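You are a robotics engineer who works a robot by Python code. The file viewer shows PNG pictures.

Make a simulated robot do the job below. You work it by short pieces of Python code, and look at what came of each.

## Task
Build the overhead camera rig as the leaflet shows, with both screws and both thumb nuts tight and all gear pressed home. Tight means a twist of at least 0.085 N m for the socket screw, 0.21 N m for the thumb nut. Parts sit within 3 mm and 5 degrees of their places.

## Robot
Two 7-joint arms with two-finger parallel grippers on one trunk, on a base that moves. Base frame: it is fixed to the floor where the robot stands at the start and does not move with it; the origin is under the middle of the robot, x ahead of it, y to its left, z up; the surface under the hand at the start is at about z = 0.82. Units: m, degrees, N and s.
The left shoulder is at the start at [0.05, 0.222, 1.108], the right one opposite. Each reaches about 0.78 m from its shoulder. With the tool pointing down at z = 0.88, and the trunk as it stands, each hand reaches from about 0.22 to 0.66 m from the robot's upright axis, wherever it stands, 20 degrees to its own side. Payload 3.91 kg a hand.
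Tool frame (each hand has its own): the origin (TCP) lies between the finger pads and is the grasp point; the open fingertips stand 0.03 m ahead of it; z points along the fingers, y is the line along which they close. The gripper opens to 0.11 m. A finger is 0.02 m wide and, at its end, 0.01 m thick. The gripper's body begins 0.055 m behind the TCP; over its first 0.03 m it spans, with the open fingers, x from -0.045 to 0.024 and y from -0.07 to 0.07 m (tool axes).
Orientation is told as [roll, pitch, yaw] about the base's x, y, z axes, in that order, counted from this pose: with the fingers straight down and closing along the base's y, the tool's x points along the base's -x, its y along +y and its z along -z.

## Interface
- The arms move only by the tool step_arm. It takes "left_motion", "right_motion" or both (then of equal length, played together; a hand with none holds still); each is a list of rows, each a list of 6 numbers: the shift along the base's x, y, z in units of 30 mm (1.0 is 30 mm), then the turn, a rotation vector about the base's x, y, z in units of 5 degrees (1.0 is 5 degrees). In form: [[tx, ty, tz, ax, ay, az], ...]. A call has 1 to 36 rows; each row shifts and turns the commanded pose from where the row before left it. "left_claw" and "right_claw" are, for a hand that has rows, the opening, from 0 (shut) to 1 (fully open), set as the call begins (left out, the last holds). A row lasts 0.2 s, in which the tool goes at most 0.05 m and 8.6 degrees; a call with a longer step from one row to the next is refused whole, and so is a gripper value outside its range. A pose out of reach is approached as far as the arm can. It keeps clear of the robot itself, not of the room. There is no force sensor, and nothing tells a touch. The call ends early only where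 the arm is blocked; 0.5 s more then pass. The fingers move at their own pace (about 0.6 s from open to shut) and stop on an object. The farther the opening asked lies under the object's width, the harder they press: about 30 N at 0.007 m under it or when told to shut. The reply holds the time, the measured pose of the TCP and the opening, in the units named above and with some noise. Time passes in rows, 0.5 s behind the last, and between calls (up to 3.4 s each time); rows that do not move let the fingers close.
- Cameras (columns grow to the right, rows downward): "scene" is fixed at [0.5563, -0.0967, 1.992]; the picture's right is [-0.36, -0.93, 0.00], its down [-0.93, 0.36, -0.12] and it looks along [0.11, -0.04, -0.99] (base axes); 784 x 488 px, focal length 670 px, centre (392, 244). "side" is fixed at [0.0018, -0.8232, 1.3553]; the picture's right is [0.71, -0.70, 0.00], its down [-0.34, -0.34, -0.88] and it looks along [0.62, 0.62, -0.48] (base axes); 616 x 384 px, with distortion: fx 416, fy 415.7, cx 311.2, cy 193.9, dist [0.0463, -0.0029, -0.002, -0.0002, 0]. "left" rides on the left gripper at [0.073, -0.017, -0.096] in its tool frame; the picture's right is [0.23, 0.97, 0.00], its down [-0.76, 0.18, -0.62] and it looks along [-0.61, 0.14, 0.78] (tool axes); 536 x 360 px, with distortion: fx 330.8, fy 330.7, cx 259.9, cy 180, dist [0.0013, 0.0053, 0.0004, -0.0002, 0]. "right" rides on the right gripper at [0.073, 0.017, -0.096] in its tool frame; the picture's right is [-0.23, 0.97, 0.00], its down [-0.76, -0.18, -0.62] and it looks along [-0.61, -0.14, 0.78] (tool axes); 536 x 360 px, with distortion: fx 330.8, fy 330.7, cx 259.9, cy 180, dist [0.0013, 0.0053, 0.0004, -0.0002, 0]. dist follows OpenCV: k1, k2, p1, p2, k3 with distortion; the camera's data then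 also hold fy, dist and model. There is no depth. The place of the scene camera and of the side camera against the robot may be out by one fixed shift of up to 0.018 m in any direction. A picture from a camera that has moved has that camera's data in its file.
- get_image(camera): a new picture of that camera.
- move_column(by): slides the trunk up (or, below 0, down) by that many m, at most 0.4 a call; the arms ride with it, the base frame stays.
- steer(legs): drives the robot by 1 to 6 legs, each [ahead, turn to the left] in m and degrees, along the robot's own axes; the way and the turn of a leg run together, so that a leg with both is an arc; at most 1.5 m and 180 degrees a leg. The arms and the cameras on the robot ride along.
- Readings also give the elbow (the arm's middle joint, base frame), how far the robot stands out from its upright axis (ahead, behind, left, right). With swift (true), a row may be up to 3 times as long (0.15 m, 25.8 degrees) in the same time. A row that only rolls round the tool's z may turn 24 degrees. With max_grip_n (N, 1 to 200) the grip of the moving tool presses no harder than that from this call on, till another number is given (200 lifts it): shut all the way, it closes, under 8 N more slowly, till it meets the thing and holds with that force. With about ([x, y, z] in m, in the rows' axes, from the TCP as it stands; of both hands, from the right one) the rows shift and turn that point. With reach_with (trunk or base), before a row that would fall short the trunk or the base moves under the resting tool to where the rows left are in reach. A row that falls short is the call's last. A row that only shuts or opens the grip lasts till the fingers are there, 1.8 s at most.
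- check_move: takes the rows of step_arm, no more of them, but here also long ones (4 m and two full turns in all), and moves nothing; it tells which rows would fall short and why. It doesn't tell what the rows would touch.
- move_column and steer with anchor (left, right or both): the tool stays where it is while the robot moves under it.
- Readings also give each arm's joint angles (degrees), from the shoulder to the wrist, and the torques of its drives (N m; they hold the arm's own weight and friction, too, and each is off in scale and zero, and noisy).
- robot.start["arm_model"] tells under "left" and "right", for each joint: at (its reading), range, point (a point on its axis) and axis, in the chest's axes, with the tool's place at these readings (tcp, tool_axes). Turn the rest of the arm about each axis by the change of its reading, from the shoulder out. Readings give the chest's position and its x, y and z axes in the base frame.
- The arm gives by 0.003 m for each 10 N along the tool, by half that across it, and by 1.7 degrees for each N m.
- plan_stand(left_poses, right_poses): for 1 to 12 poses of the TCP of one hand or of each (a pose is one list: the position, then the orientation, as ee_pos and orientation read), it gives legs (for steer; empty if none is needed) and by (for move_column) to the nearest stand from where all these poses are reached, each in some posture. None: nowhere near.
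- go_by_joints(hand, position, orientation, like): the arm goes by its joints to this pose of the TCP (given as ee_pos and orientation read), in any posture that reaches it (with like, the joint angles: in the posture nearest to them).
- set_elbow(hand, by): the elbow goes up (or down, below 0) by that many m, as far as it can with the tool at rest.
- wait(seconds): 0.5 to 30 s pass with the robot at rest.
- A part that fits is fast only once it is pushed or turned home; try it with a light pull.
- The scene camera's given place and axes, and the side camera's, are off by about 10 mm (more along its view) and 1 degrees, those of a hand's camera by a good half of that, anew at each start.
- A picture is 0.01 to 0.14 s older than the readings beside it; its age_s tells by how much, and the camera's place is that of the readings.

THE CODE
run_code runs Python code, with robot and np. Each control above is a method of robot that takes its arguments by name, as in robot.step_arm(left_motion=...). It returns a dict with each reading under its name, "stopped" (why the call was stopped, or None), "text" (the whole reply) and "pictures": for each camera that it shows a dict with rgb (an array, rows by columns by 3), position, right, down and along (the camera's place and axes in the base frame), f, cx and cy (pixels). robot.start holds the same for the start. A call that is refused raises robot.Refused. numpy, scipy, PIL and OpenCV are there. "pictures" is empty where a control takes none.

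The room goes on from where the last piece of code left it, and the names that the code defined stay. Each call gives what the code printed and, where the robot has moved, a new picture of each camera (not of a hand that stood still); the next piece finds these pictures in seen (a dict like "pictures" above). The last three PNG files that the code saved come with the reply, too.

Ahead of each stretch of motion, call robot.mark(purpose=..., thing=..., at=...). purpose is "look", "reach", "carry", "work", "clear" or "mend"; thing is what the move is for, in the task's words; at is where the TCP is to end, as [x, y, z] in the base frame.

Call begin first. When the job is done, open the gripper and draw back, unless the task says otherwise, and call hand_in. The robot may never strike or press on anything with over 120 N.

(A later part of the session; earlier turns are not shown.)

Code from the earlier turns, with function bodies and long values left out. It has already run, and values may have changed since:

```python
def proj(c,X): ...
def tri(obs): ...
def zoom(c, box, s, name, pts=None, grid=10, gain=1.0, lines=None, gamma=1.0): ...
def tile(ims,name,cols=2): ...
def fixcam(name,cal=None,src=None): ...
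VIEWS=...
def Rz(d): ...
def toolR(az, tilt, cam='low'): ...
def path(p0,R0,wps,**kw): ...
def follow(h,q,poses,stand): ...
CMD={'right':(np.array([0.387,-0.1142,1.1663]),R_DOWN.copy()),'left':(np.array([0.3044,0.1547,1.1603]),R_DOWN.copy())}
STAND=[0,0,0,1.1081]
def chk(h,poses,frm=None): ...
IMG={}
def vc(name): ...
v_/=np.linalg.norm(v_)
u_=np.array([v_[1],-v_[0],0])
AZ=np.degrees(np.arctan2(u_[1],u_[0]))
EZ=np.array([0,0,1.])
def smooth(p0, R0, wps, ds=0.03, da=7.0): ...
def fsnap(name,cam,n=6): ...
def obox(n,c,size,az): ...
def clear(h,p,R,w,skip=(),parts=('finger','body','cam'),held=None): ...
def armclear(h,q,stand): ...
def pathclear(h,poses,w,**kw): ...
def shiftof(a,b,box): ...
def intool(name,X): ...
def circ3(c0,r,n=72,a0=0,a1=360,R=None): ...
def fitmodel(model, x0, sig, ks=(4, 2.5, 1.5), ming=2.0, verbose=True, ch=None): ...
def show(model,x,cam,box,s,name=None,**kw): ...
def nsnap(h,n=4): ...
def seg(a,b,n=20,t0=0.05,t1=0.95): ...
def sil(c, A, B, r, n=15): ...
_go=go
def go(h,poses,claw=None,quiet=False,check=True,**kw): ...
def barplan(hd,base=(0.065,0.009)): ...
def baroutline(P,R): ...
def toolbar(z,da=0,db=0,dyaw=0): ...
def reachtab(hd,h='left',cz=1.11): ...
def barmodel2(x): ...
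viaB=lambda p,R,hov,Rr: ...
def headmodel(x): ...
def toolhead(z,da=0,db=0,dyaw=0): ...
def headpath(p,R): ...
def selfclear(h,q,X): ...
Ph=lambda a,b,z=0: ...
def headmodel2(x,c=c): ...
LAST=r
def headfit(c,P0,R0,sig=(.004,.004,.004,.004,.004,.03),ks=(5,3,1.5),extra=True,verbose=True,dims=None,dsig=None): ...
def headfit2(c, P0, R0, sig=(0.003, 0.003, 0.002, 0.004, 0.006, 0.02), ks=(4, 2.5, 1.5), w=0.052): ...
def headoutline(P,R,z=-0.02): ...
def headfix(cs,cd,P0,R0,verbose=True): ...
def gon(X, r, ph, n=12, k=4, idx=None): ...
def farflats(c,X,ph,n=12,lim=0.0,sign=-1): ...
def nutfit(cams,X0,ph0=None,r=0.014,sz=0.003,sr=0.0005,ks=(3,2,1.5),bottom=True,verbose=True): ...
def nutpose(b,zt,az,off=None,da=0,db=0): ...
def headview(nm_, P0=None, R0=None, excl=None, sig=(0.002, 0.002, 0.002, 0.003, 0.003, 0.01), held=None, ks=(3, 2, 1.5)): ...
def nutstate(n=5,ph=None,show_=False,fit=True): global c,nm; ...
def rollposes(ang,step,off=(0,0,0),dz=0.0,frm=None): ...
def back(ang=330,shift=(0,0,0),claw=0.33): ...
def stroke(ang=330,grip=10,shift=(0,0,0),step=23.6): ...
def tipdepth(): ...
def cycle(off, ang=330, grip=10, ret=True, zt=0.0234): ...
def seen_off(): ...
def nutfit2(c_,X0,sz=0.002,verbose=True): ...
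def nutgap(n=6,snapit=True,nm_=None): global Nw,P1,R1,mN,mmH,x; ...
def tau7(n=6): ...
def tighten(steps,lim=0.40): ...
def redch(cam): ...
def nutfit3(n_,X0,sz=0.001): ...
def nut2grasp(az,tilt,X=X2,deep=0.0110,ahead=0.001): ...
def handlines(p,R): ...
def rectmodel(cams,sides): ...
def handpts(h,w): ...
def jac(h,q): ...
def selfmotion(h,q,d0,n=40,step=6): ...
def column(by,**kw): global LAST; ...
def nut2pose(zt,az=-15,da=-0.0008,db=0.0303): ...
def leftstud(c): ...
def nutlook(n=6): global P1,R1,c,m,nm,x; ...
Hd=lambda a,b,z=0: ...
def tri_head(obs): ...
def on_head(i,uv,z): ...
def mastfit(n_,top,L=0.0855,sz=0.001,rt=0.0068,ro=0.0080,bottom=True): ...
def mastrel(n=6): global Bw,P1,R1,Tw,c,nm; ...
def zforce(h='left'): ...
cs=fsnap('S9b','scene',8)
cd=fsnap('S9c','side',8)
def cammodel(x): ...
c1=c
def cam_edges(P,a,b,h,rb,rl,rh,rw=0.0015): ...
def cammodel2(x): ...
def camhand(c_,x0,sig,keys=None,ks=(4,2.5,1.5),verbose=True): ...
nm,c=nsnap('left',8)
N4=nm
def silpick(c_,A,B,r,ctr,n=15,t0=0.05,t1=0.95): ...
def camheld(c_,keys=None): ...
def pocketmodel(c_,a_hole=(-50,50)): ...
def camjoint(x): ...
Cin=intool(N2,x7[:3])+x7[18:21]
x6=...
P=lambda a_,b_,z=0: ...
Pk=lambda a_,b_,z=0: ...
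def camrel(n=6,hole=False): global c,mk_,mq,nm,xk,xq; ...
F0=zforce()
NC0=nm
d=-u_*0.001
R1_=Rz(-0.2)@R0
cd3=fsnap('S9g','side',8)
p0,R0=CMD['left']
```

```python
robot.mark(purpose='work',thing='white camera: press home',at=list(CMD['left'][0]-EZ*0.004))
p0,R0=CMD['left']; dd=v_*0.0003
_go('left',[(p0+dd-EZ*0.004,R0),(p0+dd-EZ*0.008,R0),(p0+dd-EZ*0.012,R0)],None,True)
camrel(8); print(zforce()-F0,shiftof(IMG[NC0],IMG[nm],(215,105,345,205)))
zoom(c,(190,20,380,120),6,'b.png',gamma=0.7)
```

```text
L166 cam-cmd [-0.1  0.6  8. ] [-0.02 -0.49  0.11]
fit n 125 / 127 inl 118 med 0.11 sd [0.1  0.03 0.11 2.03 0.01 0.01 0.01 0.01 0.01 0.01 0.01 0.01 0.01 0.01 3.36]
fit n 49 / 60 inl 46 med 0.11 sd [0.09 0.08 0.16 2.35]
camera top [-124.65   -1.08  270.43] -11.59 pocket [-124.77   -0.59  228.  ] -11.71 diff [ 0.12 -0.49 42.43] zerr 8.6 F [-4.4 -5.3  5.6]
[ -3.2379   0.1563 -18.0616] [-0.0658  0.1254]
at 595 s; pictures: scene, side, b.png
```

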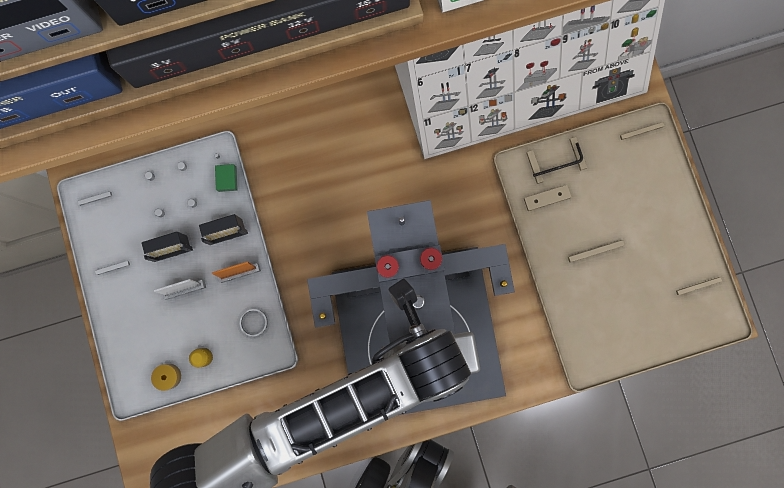

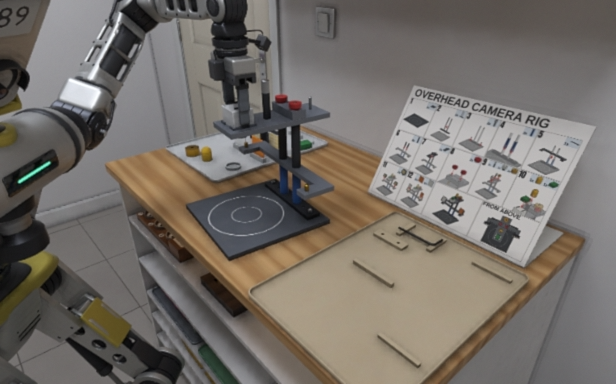

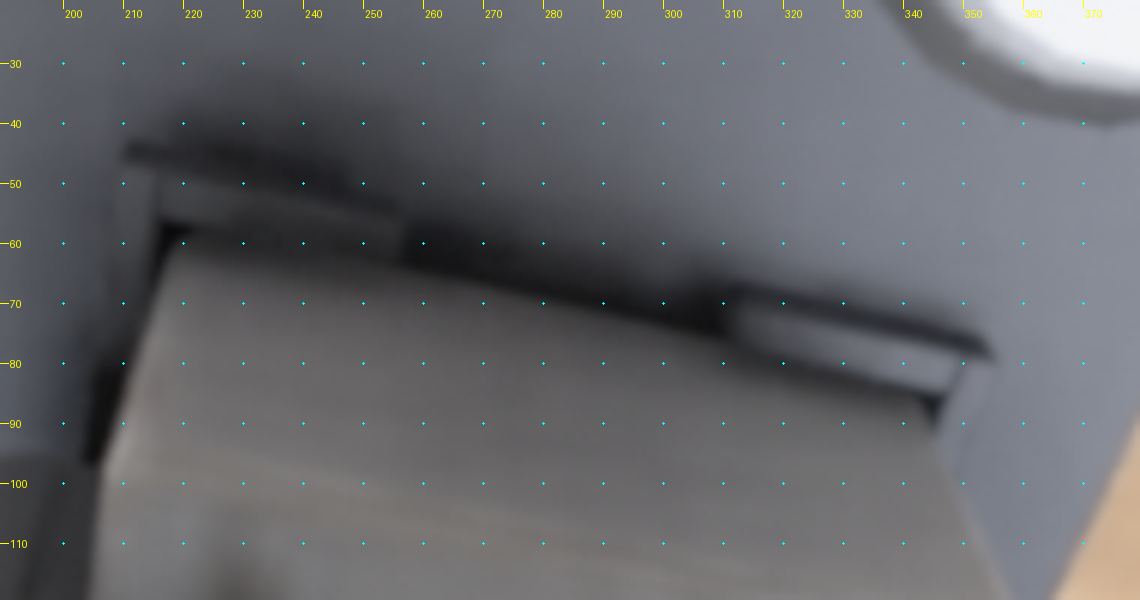

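```python
cH=fixcam('side',src=IMG['S9f']); cN=fsnap('S9h','side',20)
V=VIEWS[N4]; CwH=V['p']+V['R']@Cin
def sidemodel(x):
    # x: shift of rig in the side view (3), camera h, top offset, r
    s=x[:3]; R=Rz(AZ); a,b=0.024,0.028; h,dt,r=x[3:6]; A,B=a-r,b-r
    P=lambda a_,b_,z=0:CwH+s+R@np.array([a_,b_,z]); K=lambda a_,b_,z=0:x6[:3]+s+R@np.array([a_,b_,z]); ctr=P(0,0,-0.02); c_=cH
    E=[silpick(c_,P(-A,B,-h+r),P(-A,-B,-h+r),r,ctr,12),silpick(c_,P(-A,-B,-h+r),P(A,-B,-h+r),r,ctr,12,0.05,0.8),silpick(c_,P(-A,B,-h+r),P(-A,B,dt-r),r,ctr,10),silpick(c_,P(-A,B,dt-r),P(A,B,dt-r),r,ctr,4,0.0,0.2),silpick(c_,P(A,-B,-h+r),P(A,-B,dt-r),r,ctr,8)]
    E+=[seg(K(-0.04,-0.046),K(0.04,-0.046),25),seg(K(-0.04,-0.046,-x[6]),K(0.04,-0.046,-x[6]),25),seg(K(-0.04,0.046),K(-0.04,-0.046),20),seg(K(-0.04,0.046,-x[6]),K(-0.04,-0.046,-x[6]),20),seg(K(-0.04,0.046),K(-0.018,0.046),6),seg(K(0.04,0.046),K(0.075,0.046),8)[:],seg(K(-0.04,0.046),K(-0.04,0.046,-0.01),4,.2,.8)]
    return [(cH,e,0) for e in E]
xs=fitmodel(sidemodel,[0,0,0,0.0413,0,0.004,0.010],[.002,.002,.002,.003,.003,.0007,.0003],ks=(1.5,1.2,1.0),ming=0.8)
print(np.round(xs*1000,2))
tile([show(sidemodel,xs,cH,(205,75,275,145),11,gamma=0.8),zoom(cN,(205,75,275,145),11,None,gamma=0.8)],'a.png')
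```

```text
fit n 152 / 154 inl 139 med 0.15 sd [1.19 1.74 0.79 0.45 0.7  0.65 0.3 ]
[ 0.81 -0.65 -0.11 42.7  -2.16  4.12 10.8 ]
at 595 s; pictures: a.png
```

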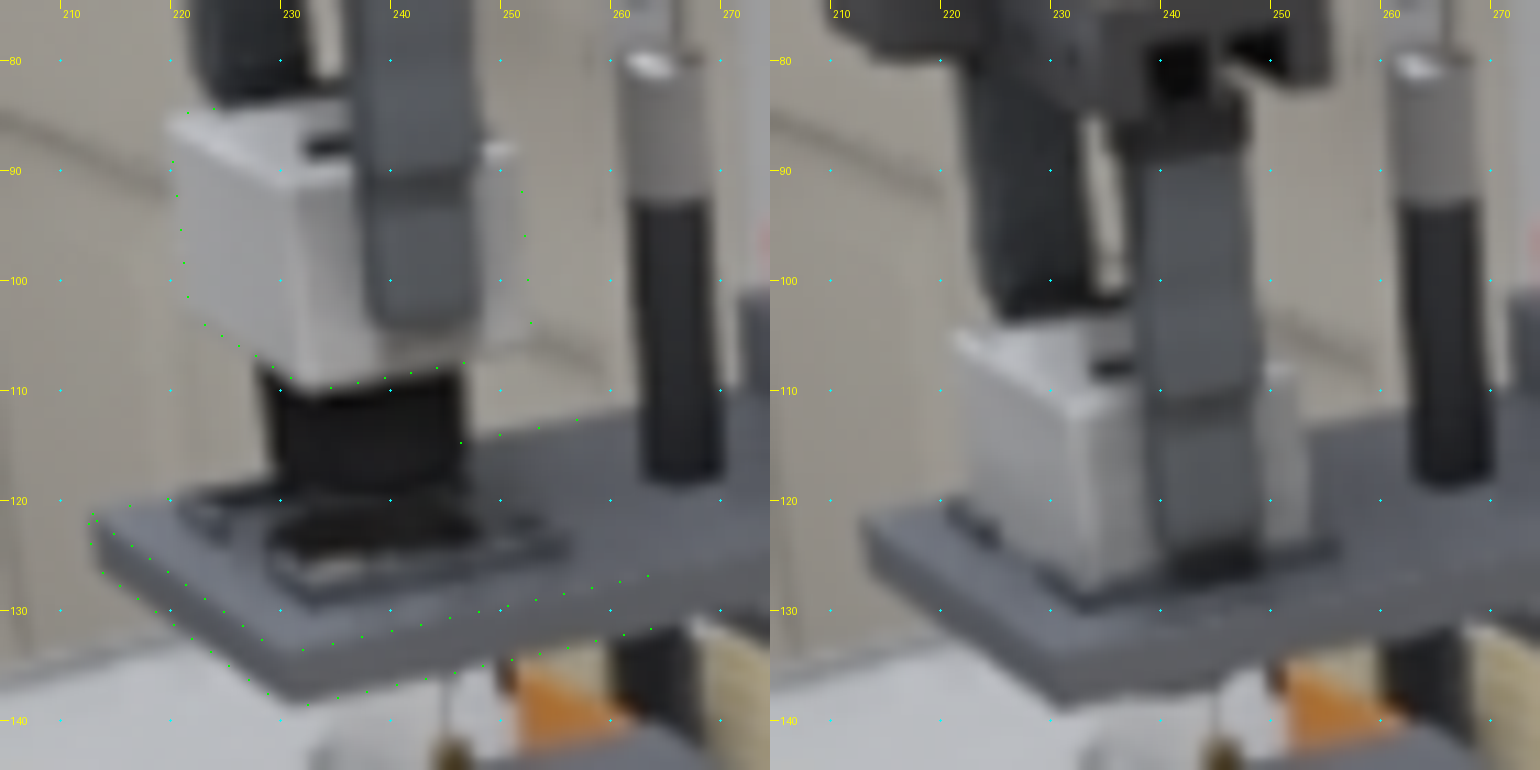

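```python
p0,R0=CMD['left']
_go('left',[(p0+EZ*0.006,R0),(p0+EZ*0.0115,R0)],None,True)
camrel(8); print(zforce()-F0,shiftof(IMG[NC0],IMG[nm],(215,105,345,205)))
zoom(c,(190,20,380,120),6,'b.png',gamma=0.7)
```

```text
L167 cam-cmd [-0.6  1.3 -1.7] [ 0.15 -0.3   0.09]
fit n 126 / 127 inl 119 med 0.13 sd [0.1  0.03 0.11 2.16 0.01 0.01 0.01 0.01 0.01 0.01 0.01 0.01 0.01 0.01 2.6 ]
fit n 52 / 60 inl 51 med 0.11 sd [0.08 0.08 0.14 2.18]
camera top [-125.7    -0.55  272.77] -11.46 pocket [-126.12    0.04  228.04] -11.68 diff [ 0.42 -0.59 44.73] zerr -0.5 F [-2.4 -4.  25. ]
[-1.2714  1.4516  1.3094] [-0.0207  0.0553]
at 595 s; pictures: scene, side, b.png
```

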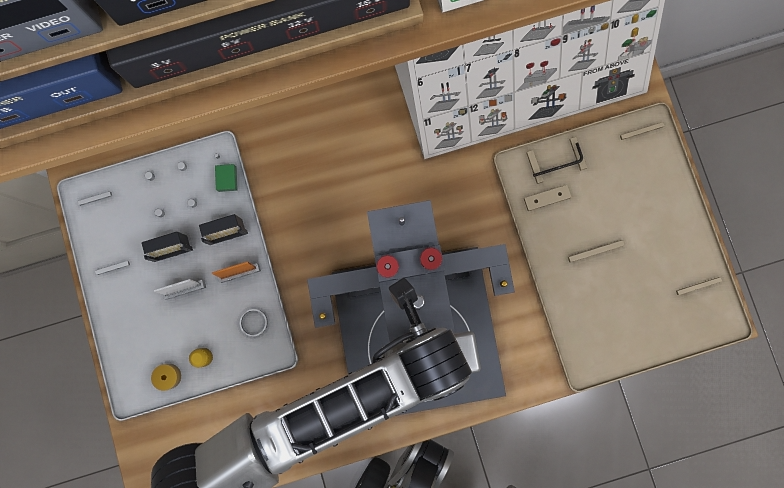

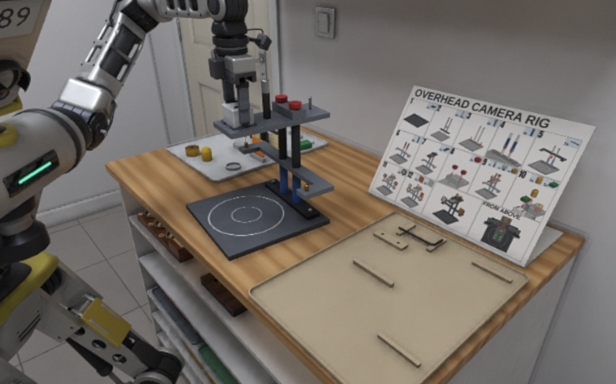

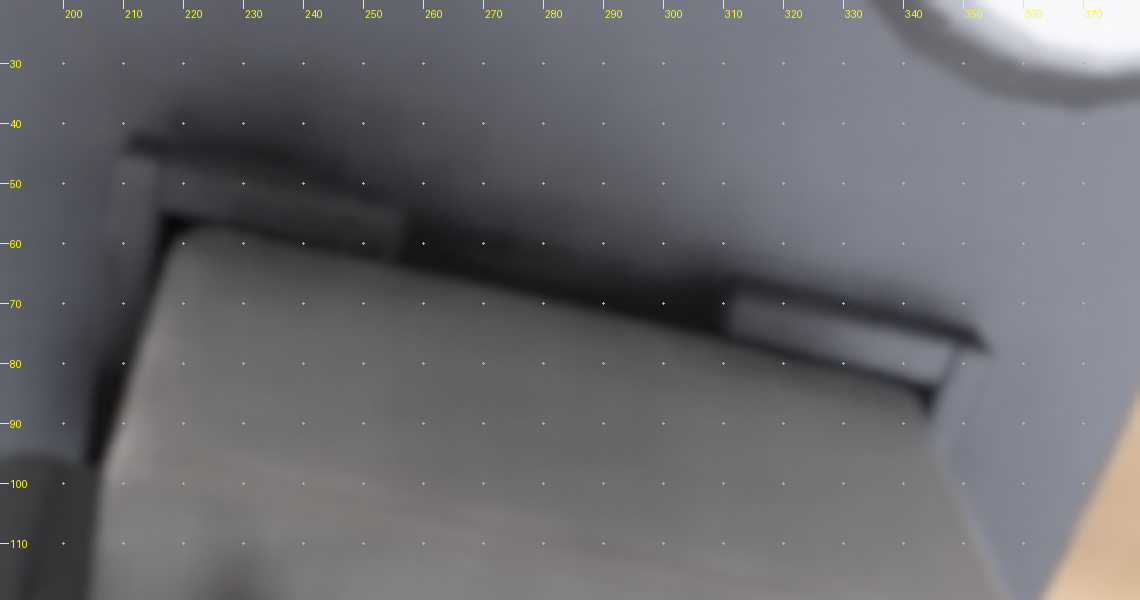

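```python
ks=['R1','R0','R2','R3','R4','R5','R6','R7','R8']
tile([zoom(IMG[k],(0,0,536,360),1,None,grid=0) for k in ks],'a.png',3)
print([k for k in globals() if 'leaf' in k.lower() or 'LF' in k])
import os; print(os.listdir('.'))
```

```text
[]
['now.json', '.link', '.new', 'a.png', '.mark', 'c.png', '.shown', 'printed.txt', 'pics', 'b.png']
at 595 s; pictures: a.png
```

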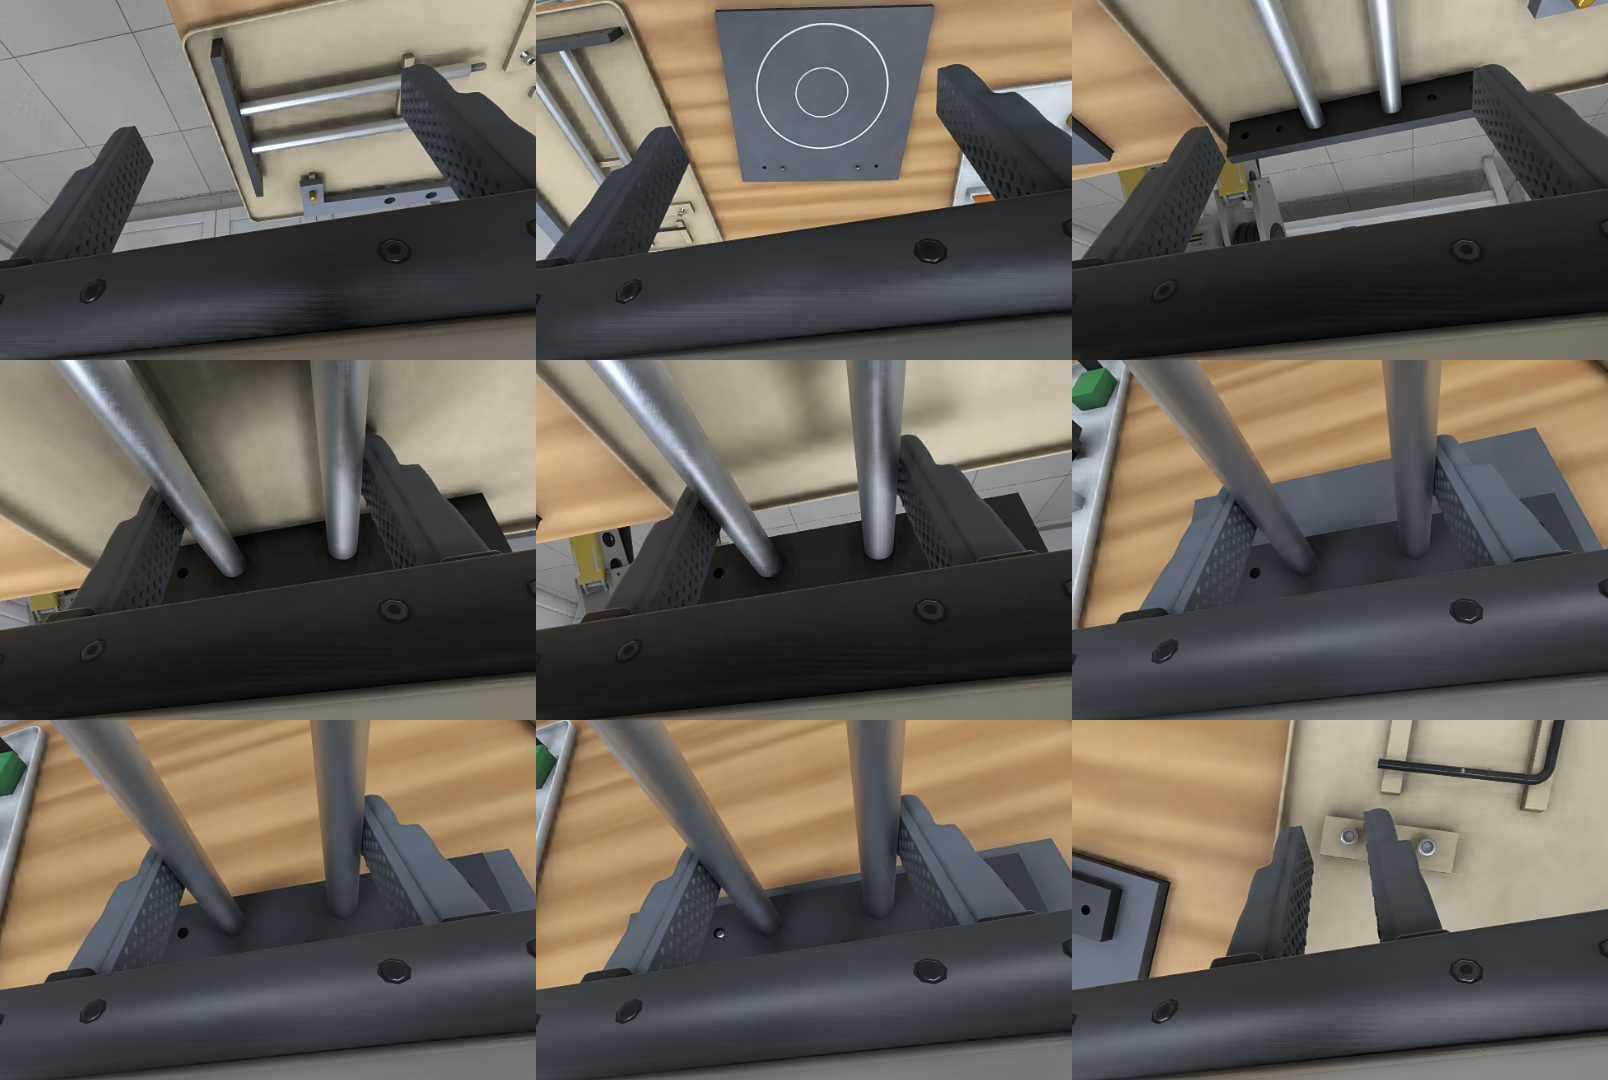

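```python
csL=fsnap('SL','scene',20)
zoom(csL,(410,0,670,160),6,'a.png',grid=0)
zoom(cN,(370,130,590,270),7,'b.png',grid=0)
Xl,_=tri([(csL,(584,50)),(cN,(488,185))]); print(Xl)
for k in VIEWS:
    try:
        c_=vc(k); uv=proj(c_,Xl)[0]; dz=(Xl-c_['position'])@c_['along']
        if dz>0 and 0<uv[0]<536 and 0<uv[1]<250: print(k,uv.round(),round(dz,2),end='; ')
    except Exception as e: pass
```

```text
[ 0.8641 -0.5397  0.9375]
D [490. 184.] 0.92; L67 [479.  34.] 0.48; L68 [495.  23.] 0.45; L69 [504.  15.] 0.44; L76 [519.  42.] 0.48; L77 [533.  34.] 0.46; L92 [469.  45.] 0.5; L93 [480.  35.] 0.48; L94 [491.  28.] 0.46; L98 [503.  53.] 0.51; L99 [517.  43.] 0.49; L100 [527.  37.] 0.47;
at 595 s; pictures: a.png, b.png
```

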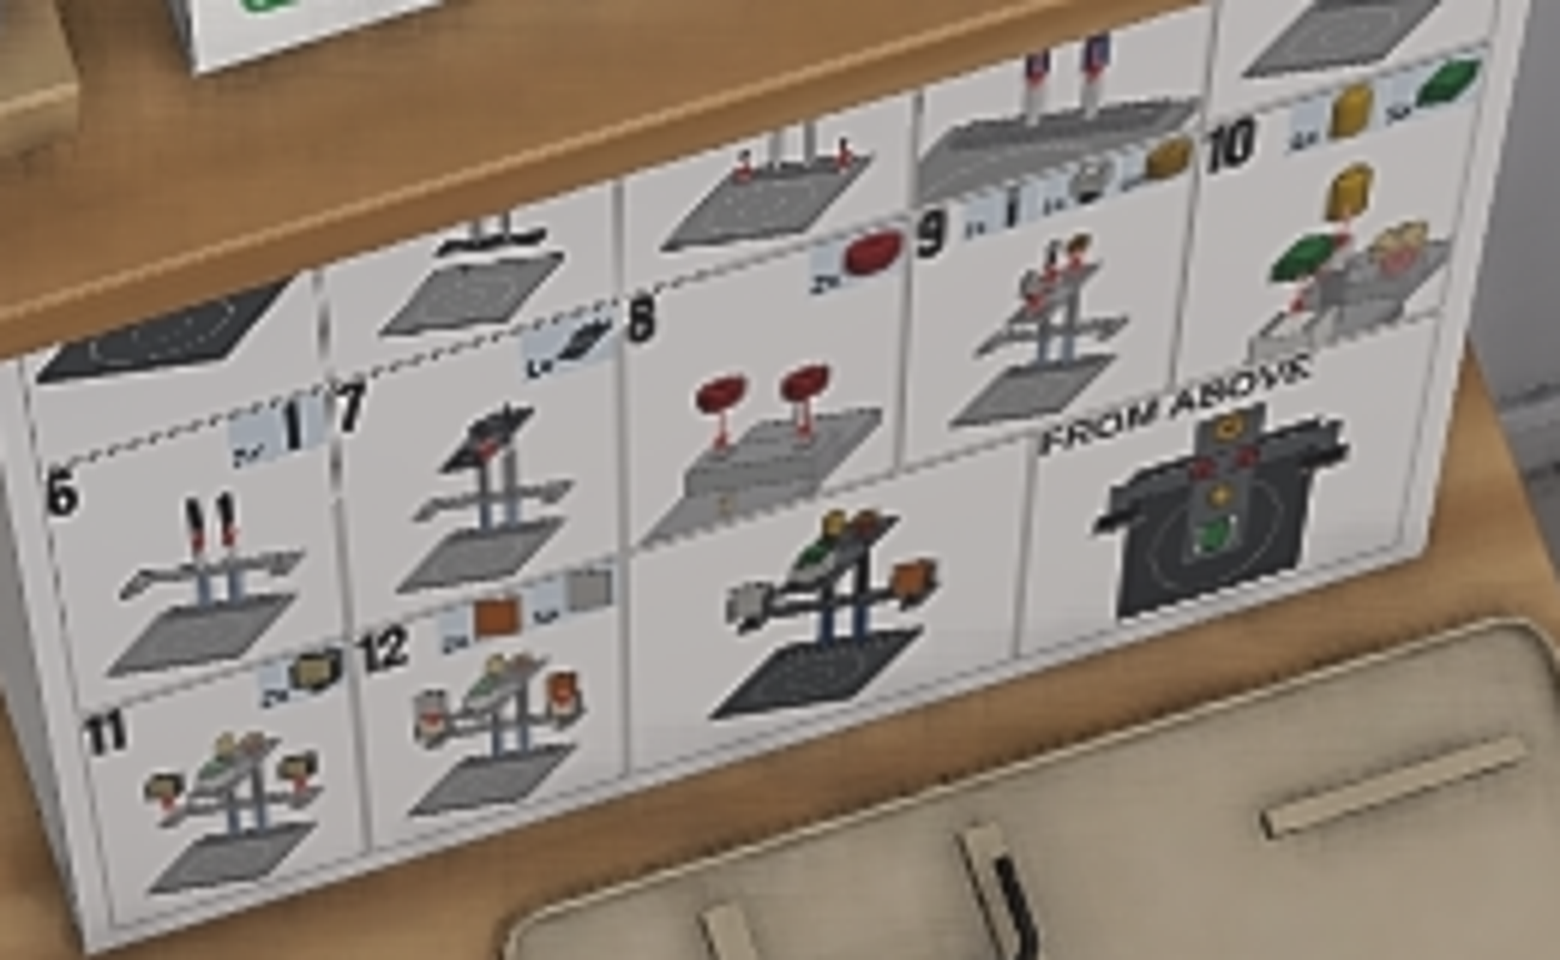

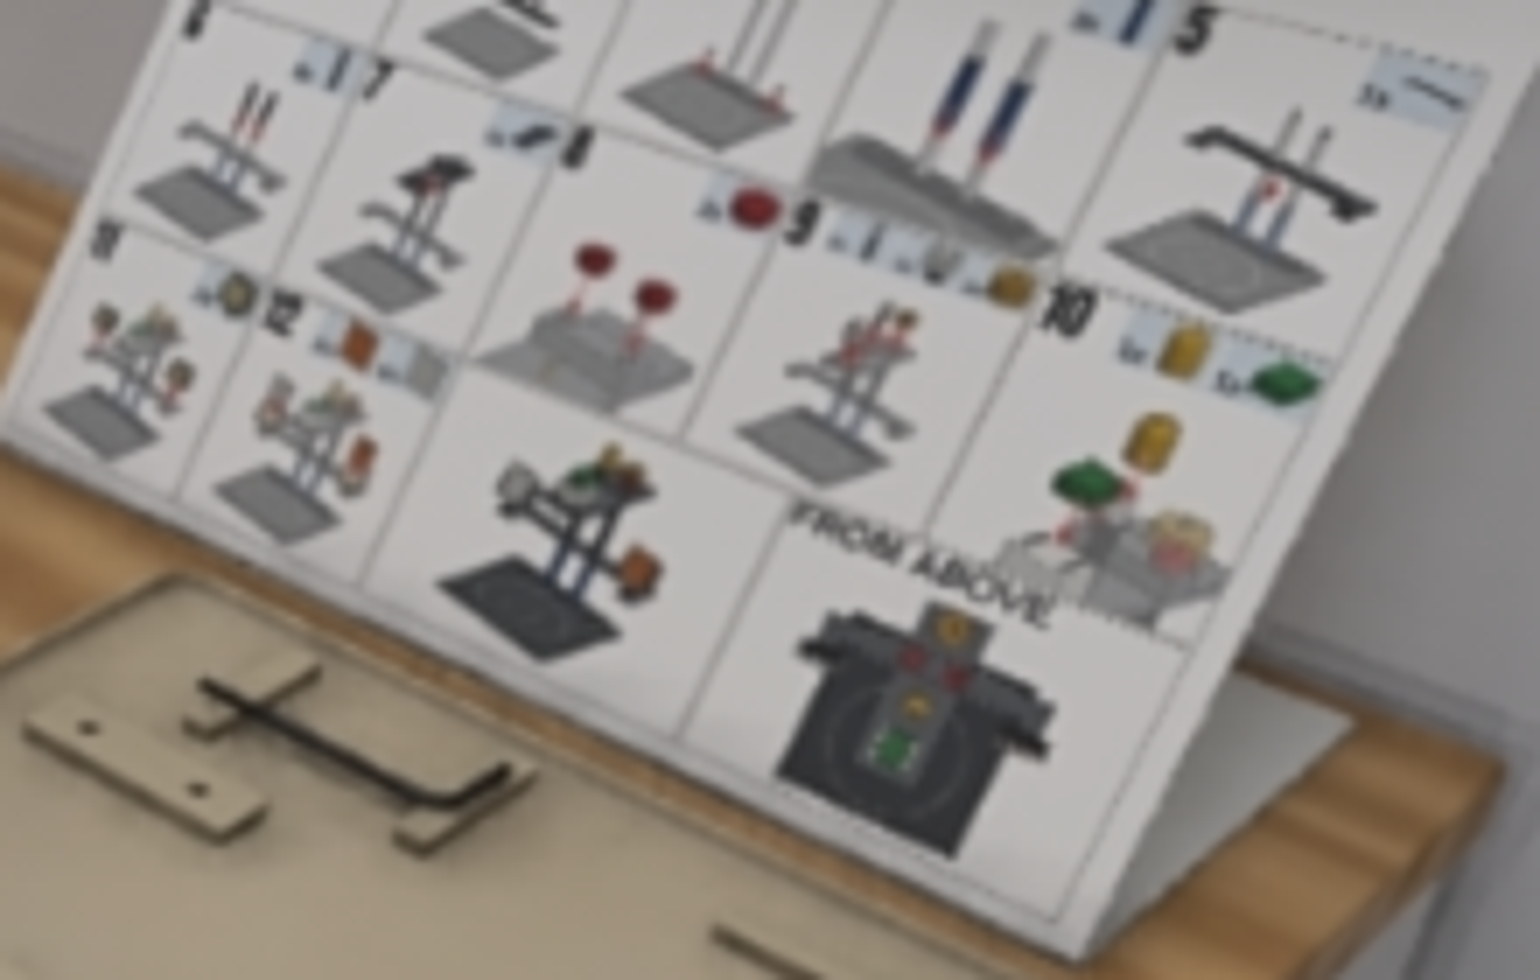

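```python
p0,R0=CMD['left']; zc=p0[2]-0.0027   # command height at first contact
robot.mark(purpose='work',thing='white camera: press home',at=list(p0-EZ*0.004))
at=lambda dz:(np.r_[p0[:2],zc+dz],R0)
_go('left',[at(-0.002),at(-0.007),at(-0.011),at(-0.0135)],None,True)
camrel(8); print(zforce()-F0,shiftof(IMG[NC0],IMG[nm],(215,105,345,205)))
```

```text
L168 cam-cmd [-1.1  1.5 12. ] [-0.14 -0.78  0.07]
fit n 125 / 127 inl 119 med 0.11 sd [0.1  0.03 0.11 2.02 0.01 0.01 0.01 0.01 0.01 0.01 0.01 0.01 0.01 0.01 3.36]
fit n 44 / 60 inl 38 med 0.12 sd [0.14 0.14 0.29 2.43]
camera top [-125.49   -1.22  269.39] -11.62 pocket [-124.95    0.05  228.74] -11.67 diff [-0.54 -1.27 40.65] zerr 12.2 F [-5.1 -5.7 -3.1]
[ -3.9496  -0.2424 -26.7788] [-0.0426  0.1207]
at 596 s; pictures: scene, left, side
```

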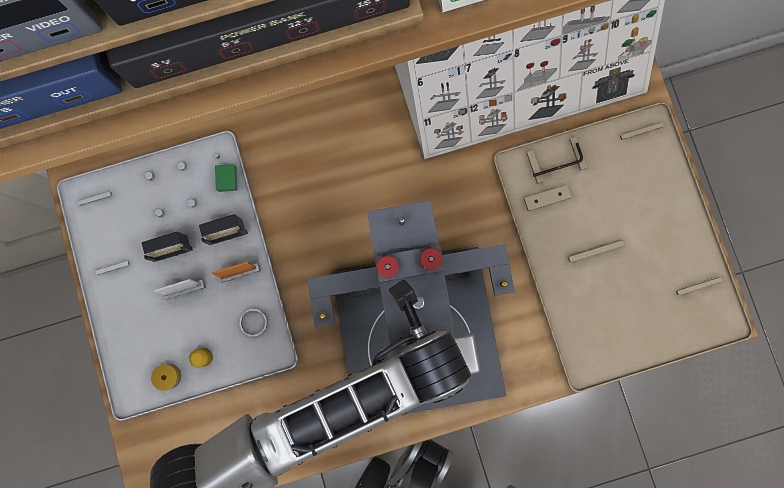

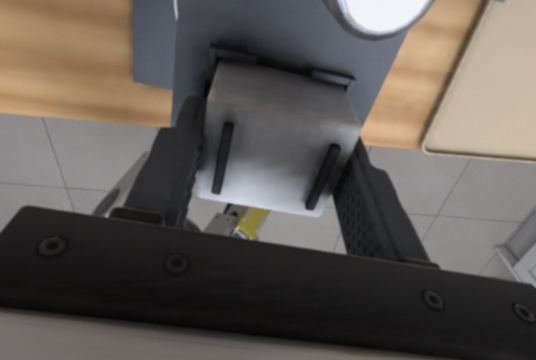

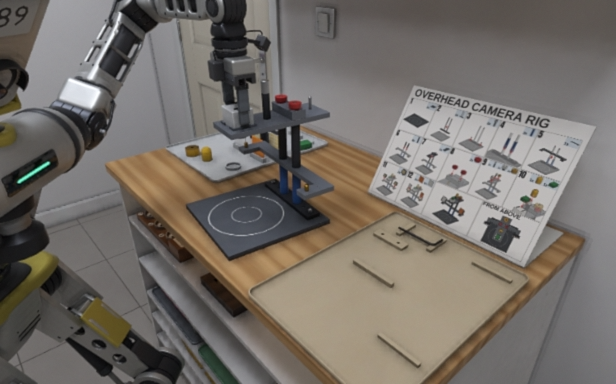

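```python
bx=(300,58,365,82)
for k in ['L163','L164','L165','L166','L167','L168']: print(k,shiftof(IMG['L163'],IMG[k],(305,60,360,78)).round(2),shiftof(IMG['L163'],IMG[k],(335,5,420,45)).round(2))
_go('left',[at(-0.007),at(-0.001),at(0.0016)],None,True)
camrel(8); print(zforce()-F0,shiftof(IMG[NC0],IMG[nm],(215,105,345,205)))
k=nm; print(k,shiftof(IMG['L163'],IMG[k],(305,60,360,78)).round(2),shiftof(IMG['L163'],IMG[k],(335,5,420,45)).round(2))
```

```text
L163 [0. 0.] [0. 0.]
L164 [-0.08 -0.08] [0.17 0.22]
L165 [-0.7  -1.57] [-3.83 -2.76]
L166 [0.15 0.08] [0.11 0.56]
L167 [-0.85 -1.4 ] [-4.11 -2.34]
L168 [-0.11 -0.01] [-0.21  0.46]
L169 cam-cmd [-0.5  0.7  0. ] [ 0.21 -0.18  0.1 ]
fit n 126 / 127 inl 116 med 0.13 sd [0.1  0.03 0.11 2.07 0.01 0.01 0.01 0.01 0.01 0.01 0.01 0.01 0.01 0.01 2.62]
fit n 52 / 60 inl 49 med 0.11 sd [0.08 0.08 0.14 2.23]
camera top [-124.95   -0.98  272.42] -11.48 pocket [-125.42   -0.51  228.24] -11.69 diff [ 0.47 -0.47 44.18] zerr 0.2 F [-1.8 -3.6 25.3]
[-0.6854  1.8171  1.6305] [-0.0204  0.0903]
L169 [-0.55 -0.97] [-3.42 -0.82]
at 597 s; pictures: scene, side
```

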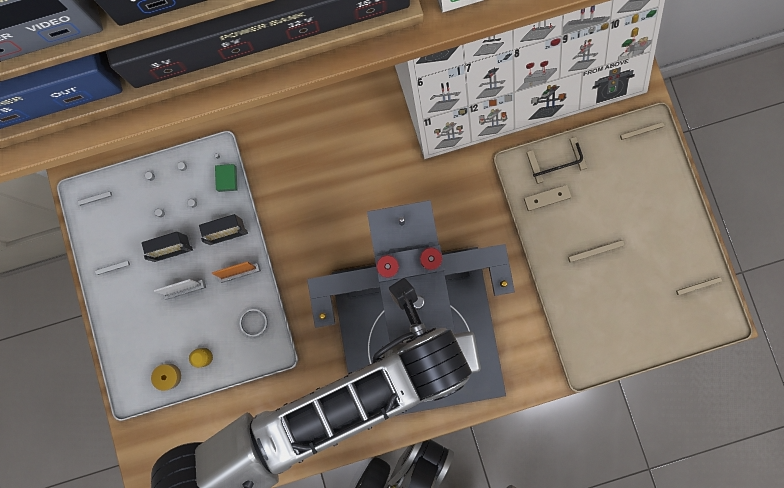

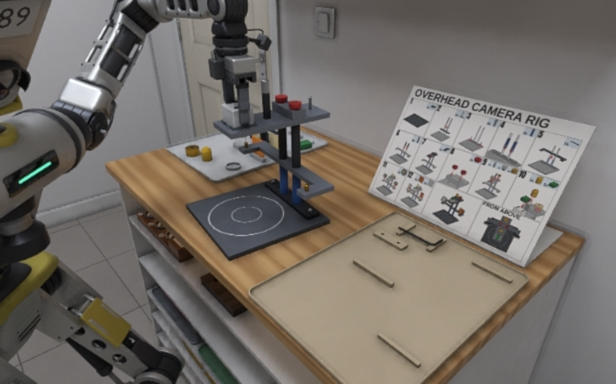

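```python
def cwmodel(x):
    P=np.array([x[0],x[1],x[2]]); r,rh,h=x[3:6]; B=P-EZ*h; d1=x[6:9]
    out=[(cs,circ3(P,r,50),0),(cs,circ3(P,rh,16),0),(cs,circ3(B,r,15,-150,-70),0),(cd,circ3(P,r,14,-20,130),0),(cd,circ3(B,r,14,190,300),0),(cd,circ3(P,r,14,190,300),0)]+[(cd,e,0) for e in sil(cd,P-EZ*0.003,B+EZ*0.003,r,6)]
    out+=[(c1,circ3(P+d1,rh,24),0),(c1,circ3(P+d1,r,30,-170,20),0),(c1,circ3(B+d1,r,16,-75,-5),0)]
    return out
xW=fitmodel(cwmodel,[0.6285,0.310,0.849,0.022,0.0048,0.024,0,0,0],[.003,.003,.003,.001,.001,.003,.001,.001,.001],ks=(3,2,1.5),ming=1.0)
print(np.round(xW*1000,1))
tile([show(cwmodel,xW,cs,(140,345,200,400),9),show(cwmodel,xW,cd,(175,130,225,175),11),show(cwmodel,xW,c1,(0,15,110,115),5)],'a.png',3)
```

```text
fit n 197 / 205 inl 189 med 0.11 sd [0.16 0.22 0.42 0.09 0.07 0.23 0.43 0.52 0.81]
[627.8 310.  848.2  21.9   4.3  23.7  -1.3   0.    0.3]
at 597 s; pictures: a.png
```

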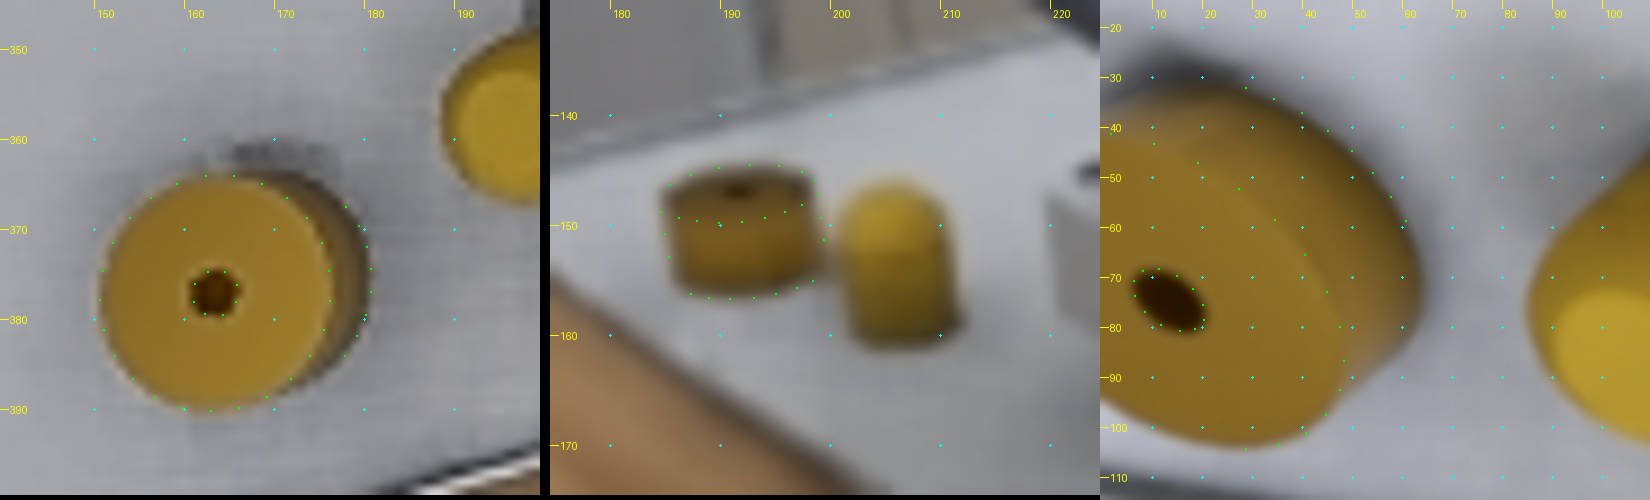

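```python
Xk=Hd(0.125,0,-0.02); obox('camera',Xk+EZ*0.021,(0.048,0.056,0.044),AZ)
XW=np.array([0.627,0.310,0.8482]); XPin=Hd(-0.0608,0,-0.02); q0=np.array(LAST['left_joint angles'])
def lowtip(R): return min((R@np.array([sx*0.01,0,0.03]))[2] for sx in(1,-1))
for az,t in [(-12,0),(-12,12),(-12,20),(-35,15),(-35,25),(-35,35),(-55,25),(-55,35),(-75,35)]:
    R2=toolR(az,t,'up'); 
    for az1 in (az+20,az+40):
        R=toolR(az1,t,'up')
        zt=-lowtip(R)+0.003; off=lambda R:-R[:,2]*(zt-0.012)/np.cos(np.radians(t))
        p1=XW-EZ*0.012+off(R); p2=XPin+EZ*0.012+off(R2)
        ps=smooth(*CMD['left'],[(CMD['left'][0]+EZ*0.06,CMD['left'][1]),(p1+EZ*0.15,R),(p1,R),(p1+EZ*0.28,R),(p2+EZ*0.09,R2),(p2,R2)])
        Q,E=follow('left',q0,ps,STAND); i=int(np.argmin([np.linalg.norm(p-p1) for p,_ in ps]))
        print(az,az1,t,'maxE %.4f'%E.max(),Q[i].round(),Q[-1].round(),clear('left',p1,R,0.06,skip=('cw','trayL','table')),clear('left',p2,R2,0.056,skip=('headplate','headpin')),clear('left',p2+EZ*0.09,R2,0.056),armclear('left',Q[-4],STAND))
```

```text
-12 8 0 maxE 0.0209 [  77.  128.  -90.   99.   96.  -79. -151.] [ -49.  142.   52.   50.  120. -102. -136.] (0.0083, 'finger', 'yellow') (0.0324, 'finger', 'headblock') (0.0077, 'cam', 'shelf') (0.0572, 'fore', 'shelf')
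-12 28 0 maxE 0.0209 [  72.  128.  -88.   99.   99.  -76. -131.] [ -49.  142.   52.   50.  120. -102. -136.] (0.0082, 'finger', 'yellow') (0.0324, 'finger', 'headblock') (0.0077, 'cam', 'shelf') (0.0572, 'fore', 'shelf')
-12 8 12 maxE 0.0002 [  78.  136.  -91.  110.   88.  -68. -146.] [ -42.  136.   50.   68.  112.  -93. -127.] (0.0083, 'finger', 'yellow') (0.0294, 'finger', 'headblock') (0.0096, 'cam', 'shelf') (0.0861, 'fore', 'shelf')
-12 28 12 maxE 0.0002 [  72.  134.  -89.  111.   87.  -68. -122.] [ -42.  136.   50.   68.  112.  -93. -127.] (0.0049, 'finger', 'yellow') (0.0294, 'finger', 'headblock') (0.0096, 'cam', 'shelf') (0.0861, 'fore', 'shelf')
-12 8 20 maxE 0.0002 [  76.  140.  -93.  116.   81.  -59. -141.] [ -38.  134.   48.   78.  105.  -87. -121.] (0.0083, 'finger', 'yellow') (0.0249, 'finger', 'nutR') (0.029, 'cam', 'shelf') (0.1149, 'fore', 'shelf')
-12 28 20 maxE 0.0002 [  73.  137.  -91.  118.   76.  -64. -114.] [ -38.  134.   48.   78.  105.  -87. -121.] (0.0042, 'finger', 'yellow') (0.0249, 'finger', 'nutR') (0.029, 'cam', 'shelf') (0.1149, 'fore', 'shelf')
-35 -15 15 maxE 0.0157 [  90.  139.  -94.  110.   86.  -71. -171.] [ -42.  131.   54.   73.  109.  -89. -148.] (0.0128, 'finger', 'yellow') (0.0126, 'finger', 'headblock') (0.0096, 'cam', 'shelf') (0.0898, 'fore', 'shelf')
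-35 5 15 maxE 0.0002 [  78.  138.  -92.  112.   86.  -65. -148.] [ -42.  131.   54.   73.  109.  -89. -148.] (0.0082, 'finger', 'yellow') (0.0126, 'finger', 'headblock') (0.0096, 'cam', 'shelf') (0.0898, 'fore', 'shelf')
-35 -15 25 maxE 0.0159 [  84.  145.  -96.  115.   86.  -54. -171.] [ -36.  126.   51.   85.  102.  -81. -141.] (0.0146, 'finger', 'yellow') (0.0076, 'finger', 'nutR') (0.0338, 'cam', 'shelf') (0.1206, 'fore', 'shelf')
-35 5 25 maxE 0.0002 [  71.  143.  -95.  119.   79.  -48. -141.] [ -36.  126.   51.   85.  102.  -81. -141.] (0.0082, 'finger', 'yellow') (0.0076, 'finger', 'nutR') (0.0338, 'cam', 'shelf') (0.1206, 'fore', 'shelf')
-35 -15 35 maxE 0.0301 [  57.  146. -101.  119.   95.  -16. -171.] [ -29.  121.   45.   96.   94.  -72. -134.] (0.0151, 'finger', 'yellow') (0.0028, 'finger', 'nutR') (0.0608, 'cam', 'shelf') (0.1448, 'fore', 'mast')
-35 5 35 maxE 0.0147 [ 29. 143. -95. 125.  11. -11. -55.] [ -29.  121.   45.   96.   94.  -72. -134.] (0.0089, 'finger', 'yellow') (0.0028, 'finger', 'nutR') (0.0608, 'cam', 'shelf') (0.1448, 'fore', 'mast')
-55 -35 25 maxE 0.1266 [  43.  139.  -99.  119.   87.  -12. -171.] [ -40.  121.   59.   83.  105.  -81. -165.] (0.0235, 'finger', 'yellow') (0.0025, 'finger', 'headblock') (0.0293, 'cam', 'shelf') (0.1001, 'fore', 'shelf')
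-55 -15 25 maxE 0.0165 [  84.  145.  -96.  115.   86.  -54. -171.] [ -40.  121.   59.   83.  105.  -81. -165.] (0.0146, 'finger', 'yellow') (0.0025, 'finger', 'headblock') (0.0293, 'cam', 'shelf') (0.1001, 'fore', 'shelf')
-55 -35 35 maxE 0.1508 [  17.  137. -102.  108.   51.   34. -128.] [-20. 122.  31.  93. -69.  62.  16.] (0.0243, 'finger', 'yellow') (0.0005, 'finger', 'headblock') (0.0492, 'cam', 'shelf') (0.1212, 'fore', 'shelf')
-55 -15 35 maxE 0.0307 [  57.  146. -101.  119.   95.  -16. -171.] [ -34.  114.   53.   93.  100.  -71. -161.] (0.0151, 'finger', 'yellow') (0.0005, 'finger', 'headblock') (0.0492, 'cam', 'shelf') (0.1212, 'fore', 'shelf')
-75 -55 35 maxE 0.1840 [  14.  132. -102.   97.   39.   49. -132.] [-21. 121.  29.  85. -52.  62. -16.] (0.0373, 'finger', 'yellow') (0.0005, 'finger', 'headblock') (0.0426, 'cam', 'shelf') (0.0838, 'fore', 'shelf')
-75 -35 35 maxE 0.1271 [  16.  137. -101.  108.   52.   34. -129.] [-22. 121.  30.  85. -53.  63. -15.] (0.0243, 'finger', 'yellow') (0.0005, 'finger', 'headblock') (0.0426, 'cam', 'shelf') (0.0838, 'fore', 'shelf')
at 597 s; pictures: none, as the robot has not moved
```

```python
robot.mark(purpose='work',thing='white camera: seat in pocket',at=list(at(-0.001)[0]))
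_go('left',[at(-0.001),at(-0.004),at(-0.001)],None,True)
RW=toolR(4,20,'up'); zt=-lowtip(RW)+0.004; offW=-RW[:,2]*(zt-0.012)/np.cos(np.radians(20)); pW=XW-EZ*0.012+offW; print(pW,offW)
p0,R0=CMD['left']
ps=smooth(p0,R0,[(p0+EZ*0.025,R0),(p0+EZ*0.05+v_*0.012,R0),(p0+EZ*0.055+v_*0.12,toolR(-8,5,'up')),(pW+EZ*0.16-v_*0.06,toolR(2,17,'up')),(pW+EZ*0.06-RW[:,2]*0.01,RW)])
print(len(ps),pathclear('left',ps[2:],0.068),[clear('left',*p,0.068) for p in ps[:4]],chk('left',ps))
robot.mark(purpose='clear',thing='white camera',at=list(ps[1][0]))
go('left',[(p0,R0)]*3+ps[:2],claw=0.61,quiet=True,check=False)
robot.mark(purpose='reach',thing='counterweight',at=list(pW))
go('left',ps[2:])
nm,c=nsnap('left',6); N1=nm; c1w=c
zoom(c,(100,0,460,240),3,'a.png',grid=20,pts=proj(c,[XW]))
```

```text
[0.6184 0.3094 0.8598] [-0.0086 -0.0006  0.0236]
19 ((0.0204, 'finger', 'camera'), 0) [(0.0059, 'finger', 'camera'), (0.0183, 'finger', 'camera'), (0.0204, 'finger', 'camera'), (0.0215, 'finger', 'camera')] True
t=603.8 left cmd [0.615  0.3092 0.9292] meas-cmd [-0.4 -0.6 -1. ] [-0.09 -0.11 -0.03] fk-cmd [-0.4  1.5 -1. ] [-0.13 -0.15  0.01] open 0.0665
   q [  85.1  142.7  -81.2  115.9   86.4  -75.8 -150.5] tau [-4.04, 0.72, 6.4, -1.22, -0.3, 0.37, 0.03] chest z 1.0645 stopped: None
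L170 cam-cmd [ 0.1  3.3 -0.5] [-0.15 -0.23  0.  ]
at 604 s; pictures: scene, left, side, a.png
```

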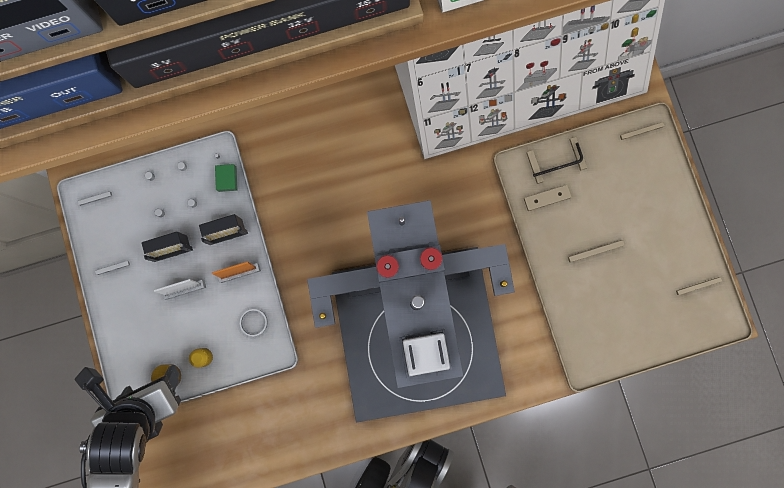

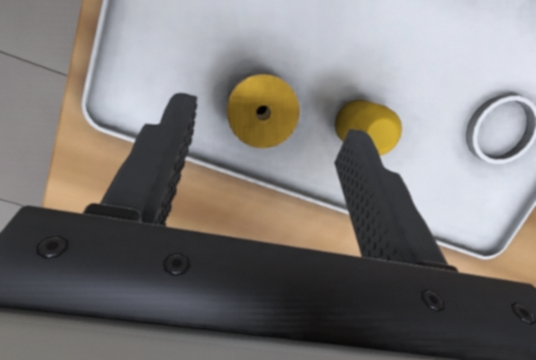

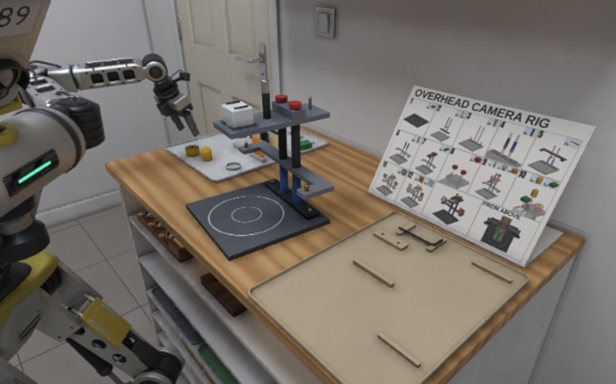

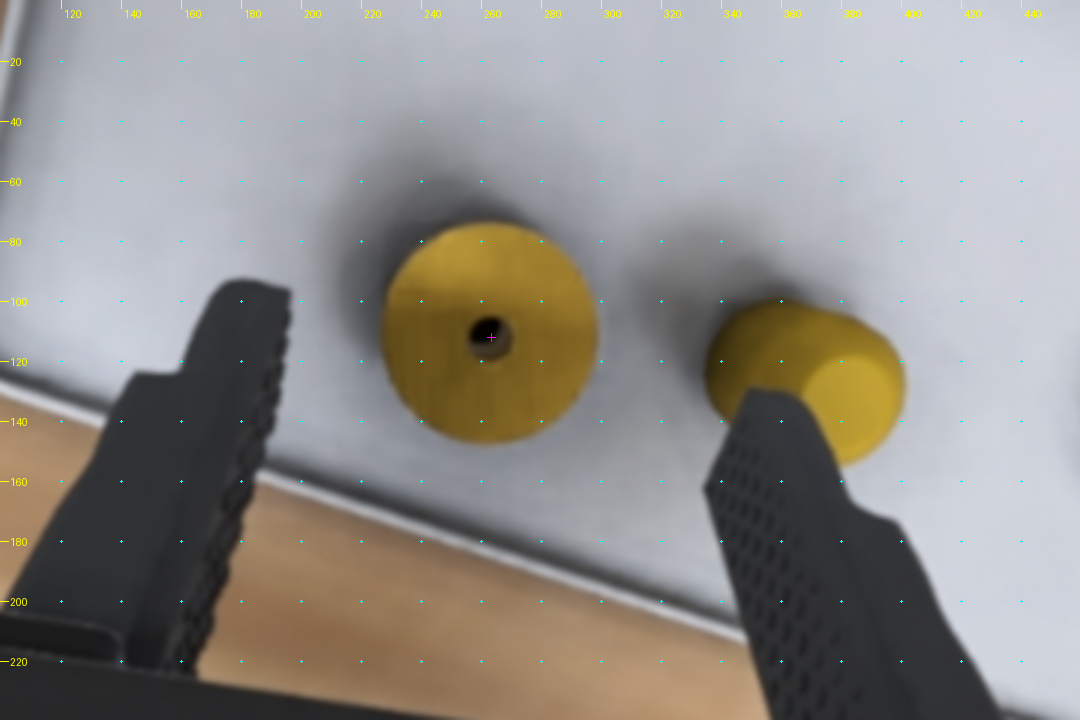

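```python
def discfit(c_,X0,sig=(.002,.002,.001),a=(0,360),r=0.022,rh=0.0045,R=None):
    m=lambda x:[(c_,circ3(x[:3],x[3],60,*a,R),0),(c_,circ3(x[:3],x[4],24,0,360,R),0)]
    x=fitmodel(m,[*X0,r,rh],[*sig,.0002,.0004],ks=(3,2,1.5),ming=1.5); return x,m
xw,mw=discfit(c1w,XW); print(np.round(xw*1000,1), VIEWS[N1]['p']-CMD['left'][0])
e=VIEWS[N1]['p']-CMD['left'][0]
pW=np.r_[xw[:2],0.8482]-EZ*0.012+offW-e*[0.7,0.7,0]
print(clear('left',pW,RW,0.056,skip=('cw','table')))
go('left',path(*CMD['left'],[(pW+EZ*0.025,RW),(pW,RW)],ds=0.02),claw=0.51)
nm,c=nsnap('left',6); N2=nm; c2w=c
xw2,mw2=discfit(c2w,xw[:3]); print(np.round(xw2*1000,1),intool(N2,xw2[:3]),intool(N2,xw2[:3]-EZ*0.012))
show(mw2,xw2,c2w,(130,20,420,240),4,'a.png')
```

```text
fit n 84 / 84 inl 84 med 0.18 sd [0.14 0.15 1.12 0.13 0.12]
[626.7 310.2 847.9  21.8   4.4] [-0.0003  0.0013 -0.0009]
(0.0032, 'finger', 'trayL')
t=605.2 left cmd [0.6183 0.3087 0.8598] meas-cmd [0.3 0.1 0.3] [ 0.08  0.21 -0.07] fk-cmd [0.  1.  0.1] [0.1  0.28 0.04] open 0.0557
   q [  86.6  141.3  -93.6  115.6   79.5  -66.7 -148.2] tau [-3.14, 0.79, 5.77, -1.15, -0.33, 0.4, -0.06] chest z 1.0587 stopped: None
L171 cam-cmd [-0.2  1.  -0.8] [ 0.13  0.11 -0.02]
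fit n 82 / 84 inl 75 med 0.24 sd [0.16 0.14 0.77 0.13 0.11]
[626.8 310.2 847.9  22.    4.6] [ 0.004  -0.0002  0.014 ] [-0.0001 -0.0002  0.0253]
at 605 s; pictures: scene, left, side, a.png
```

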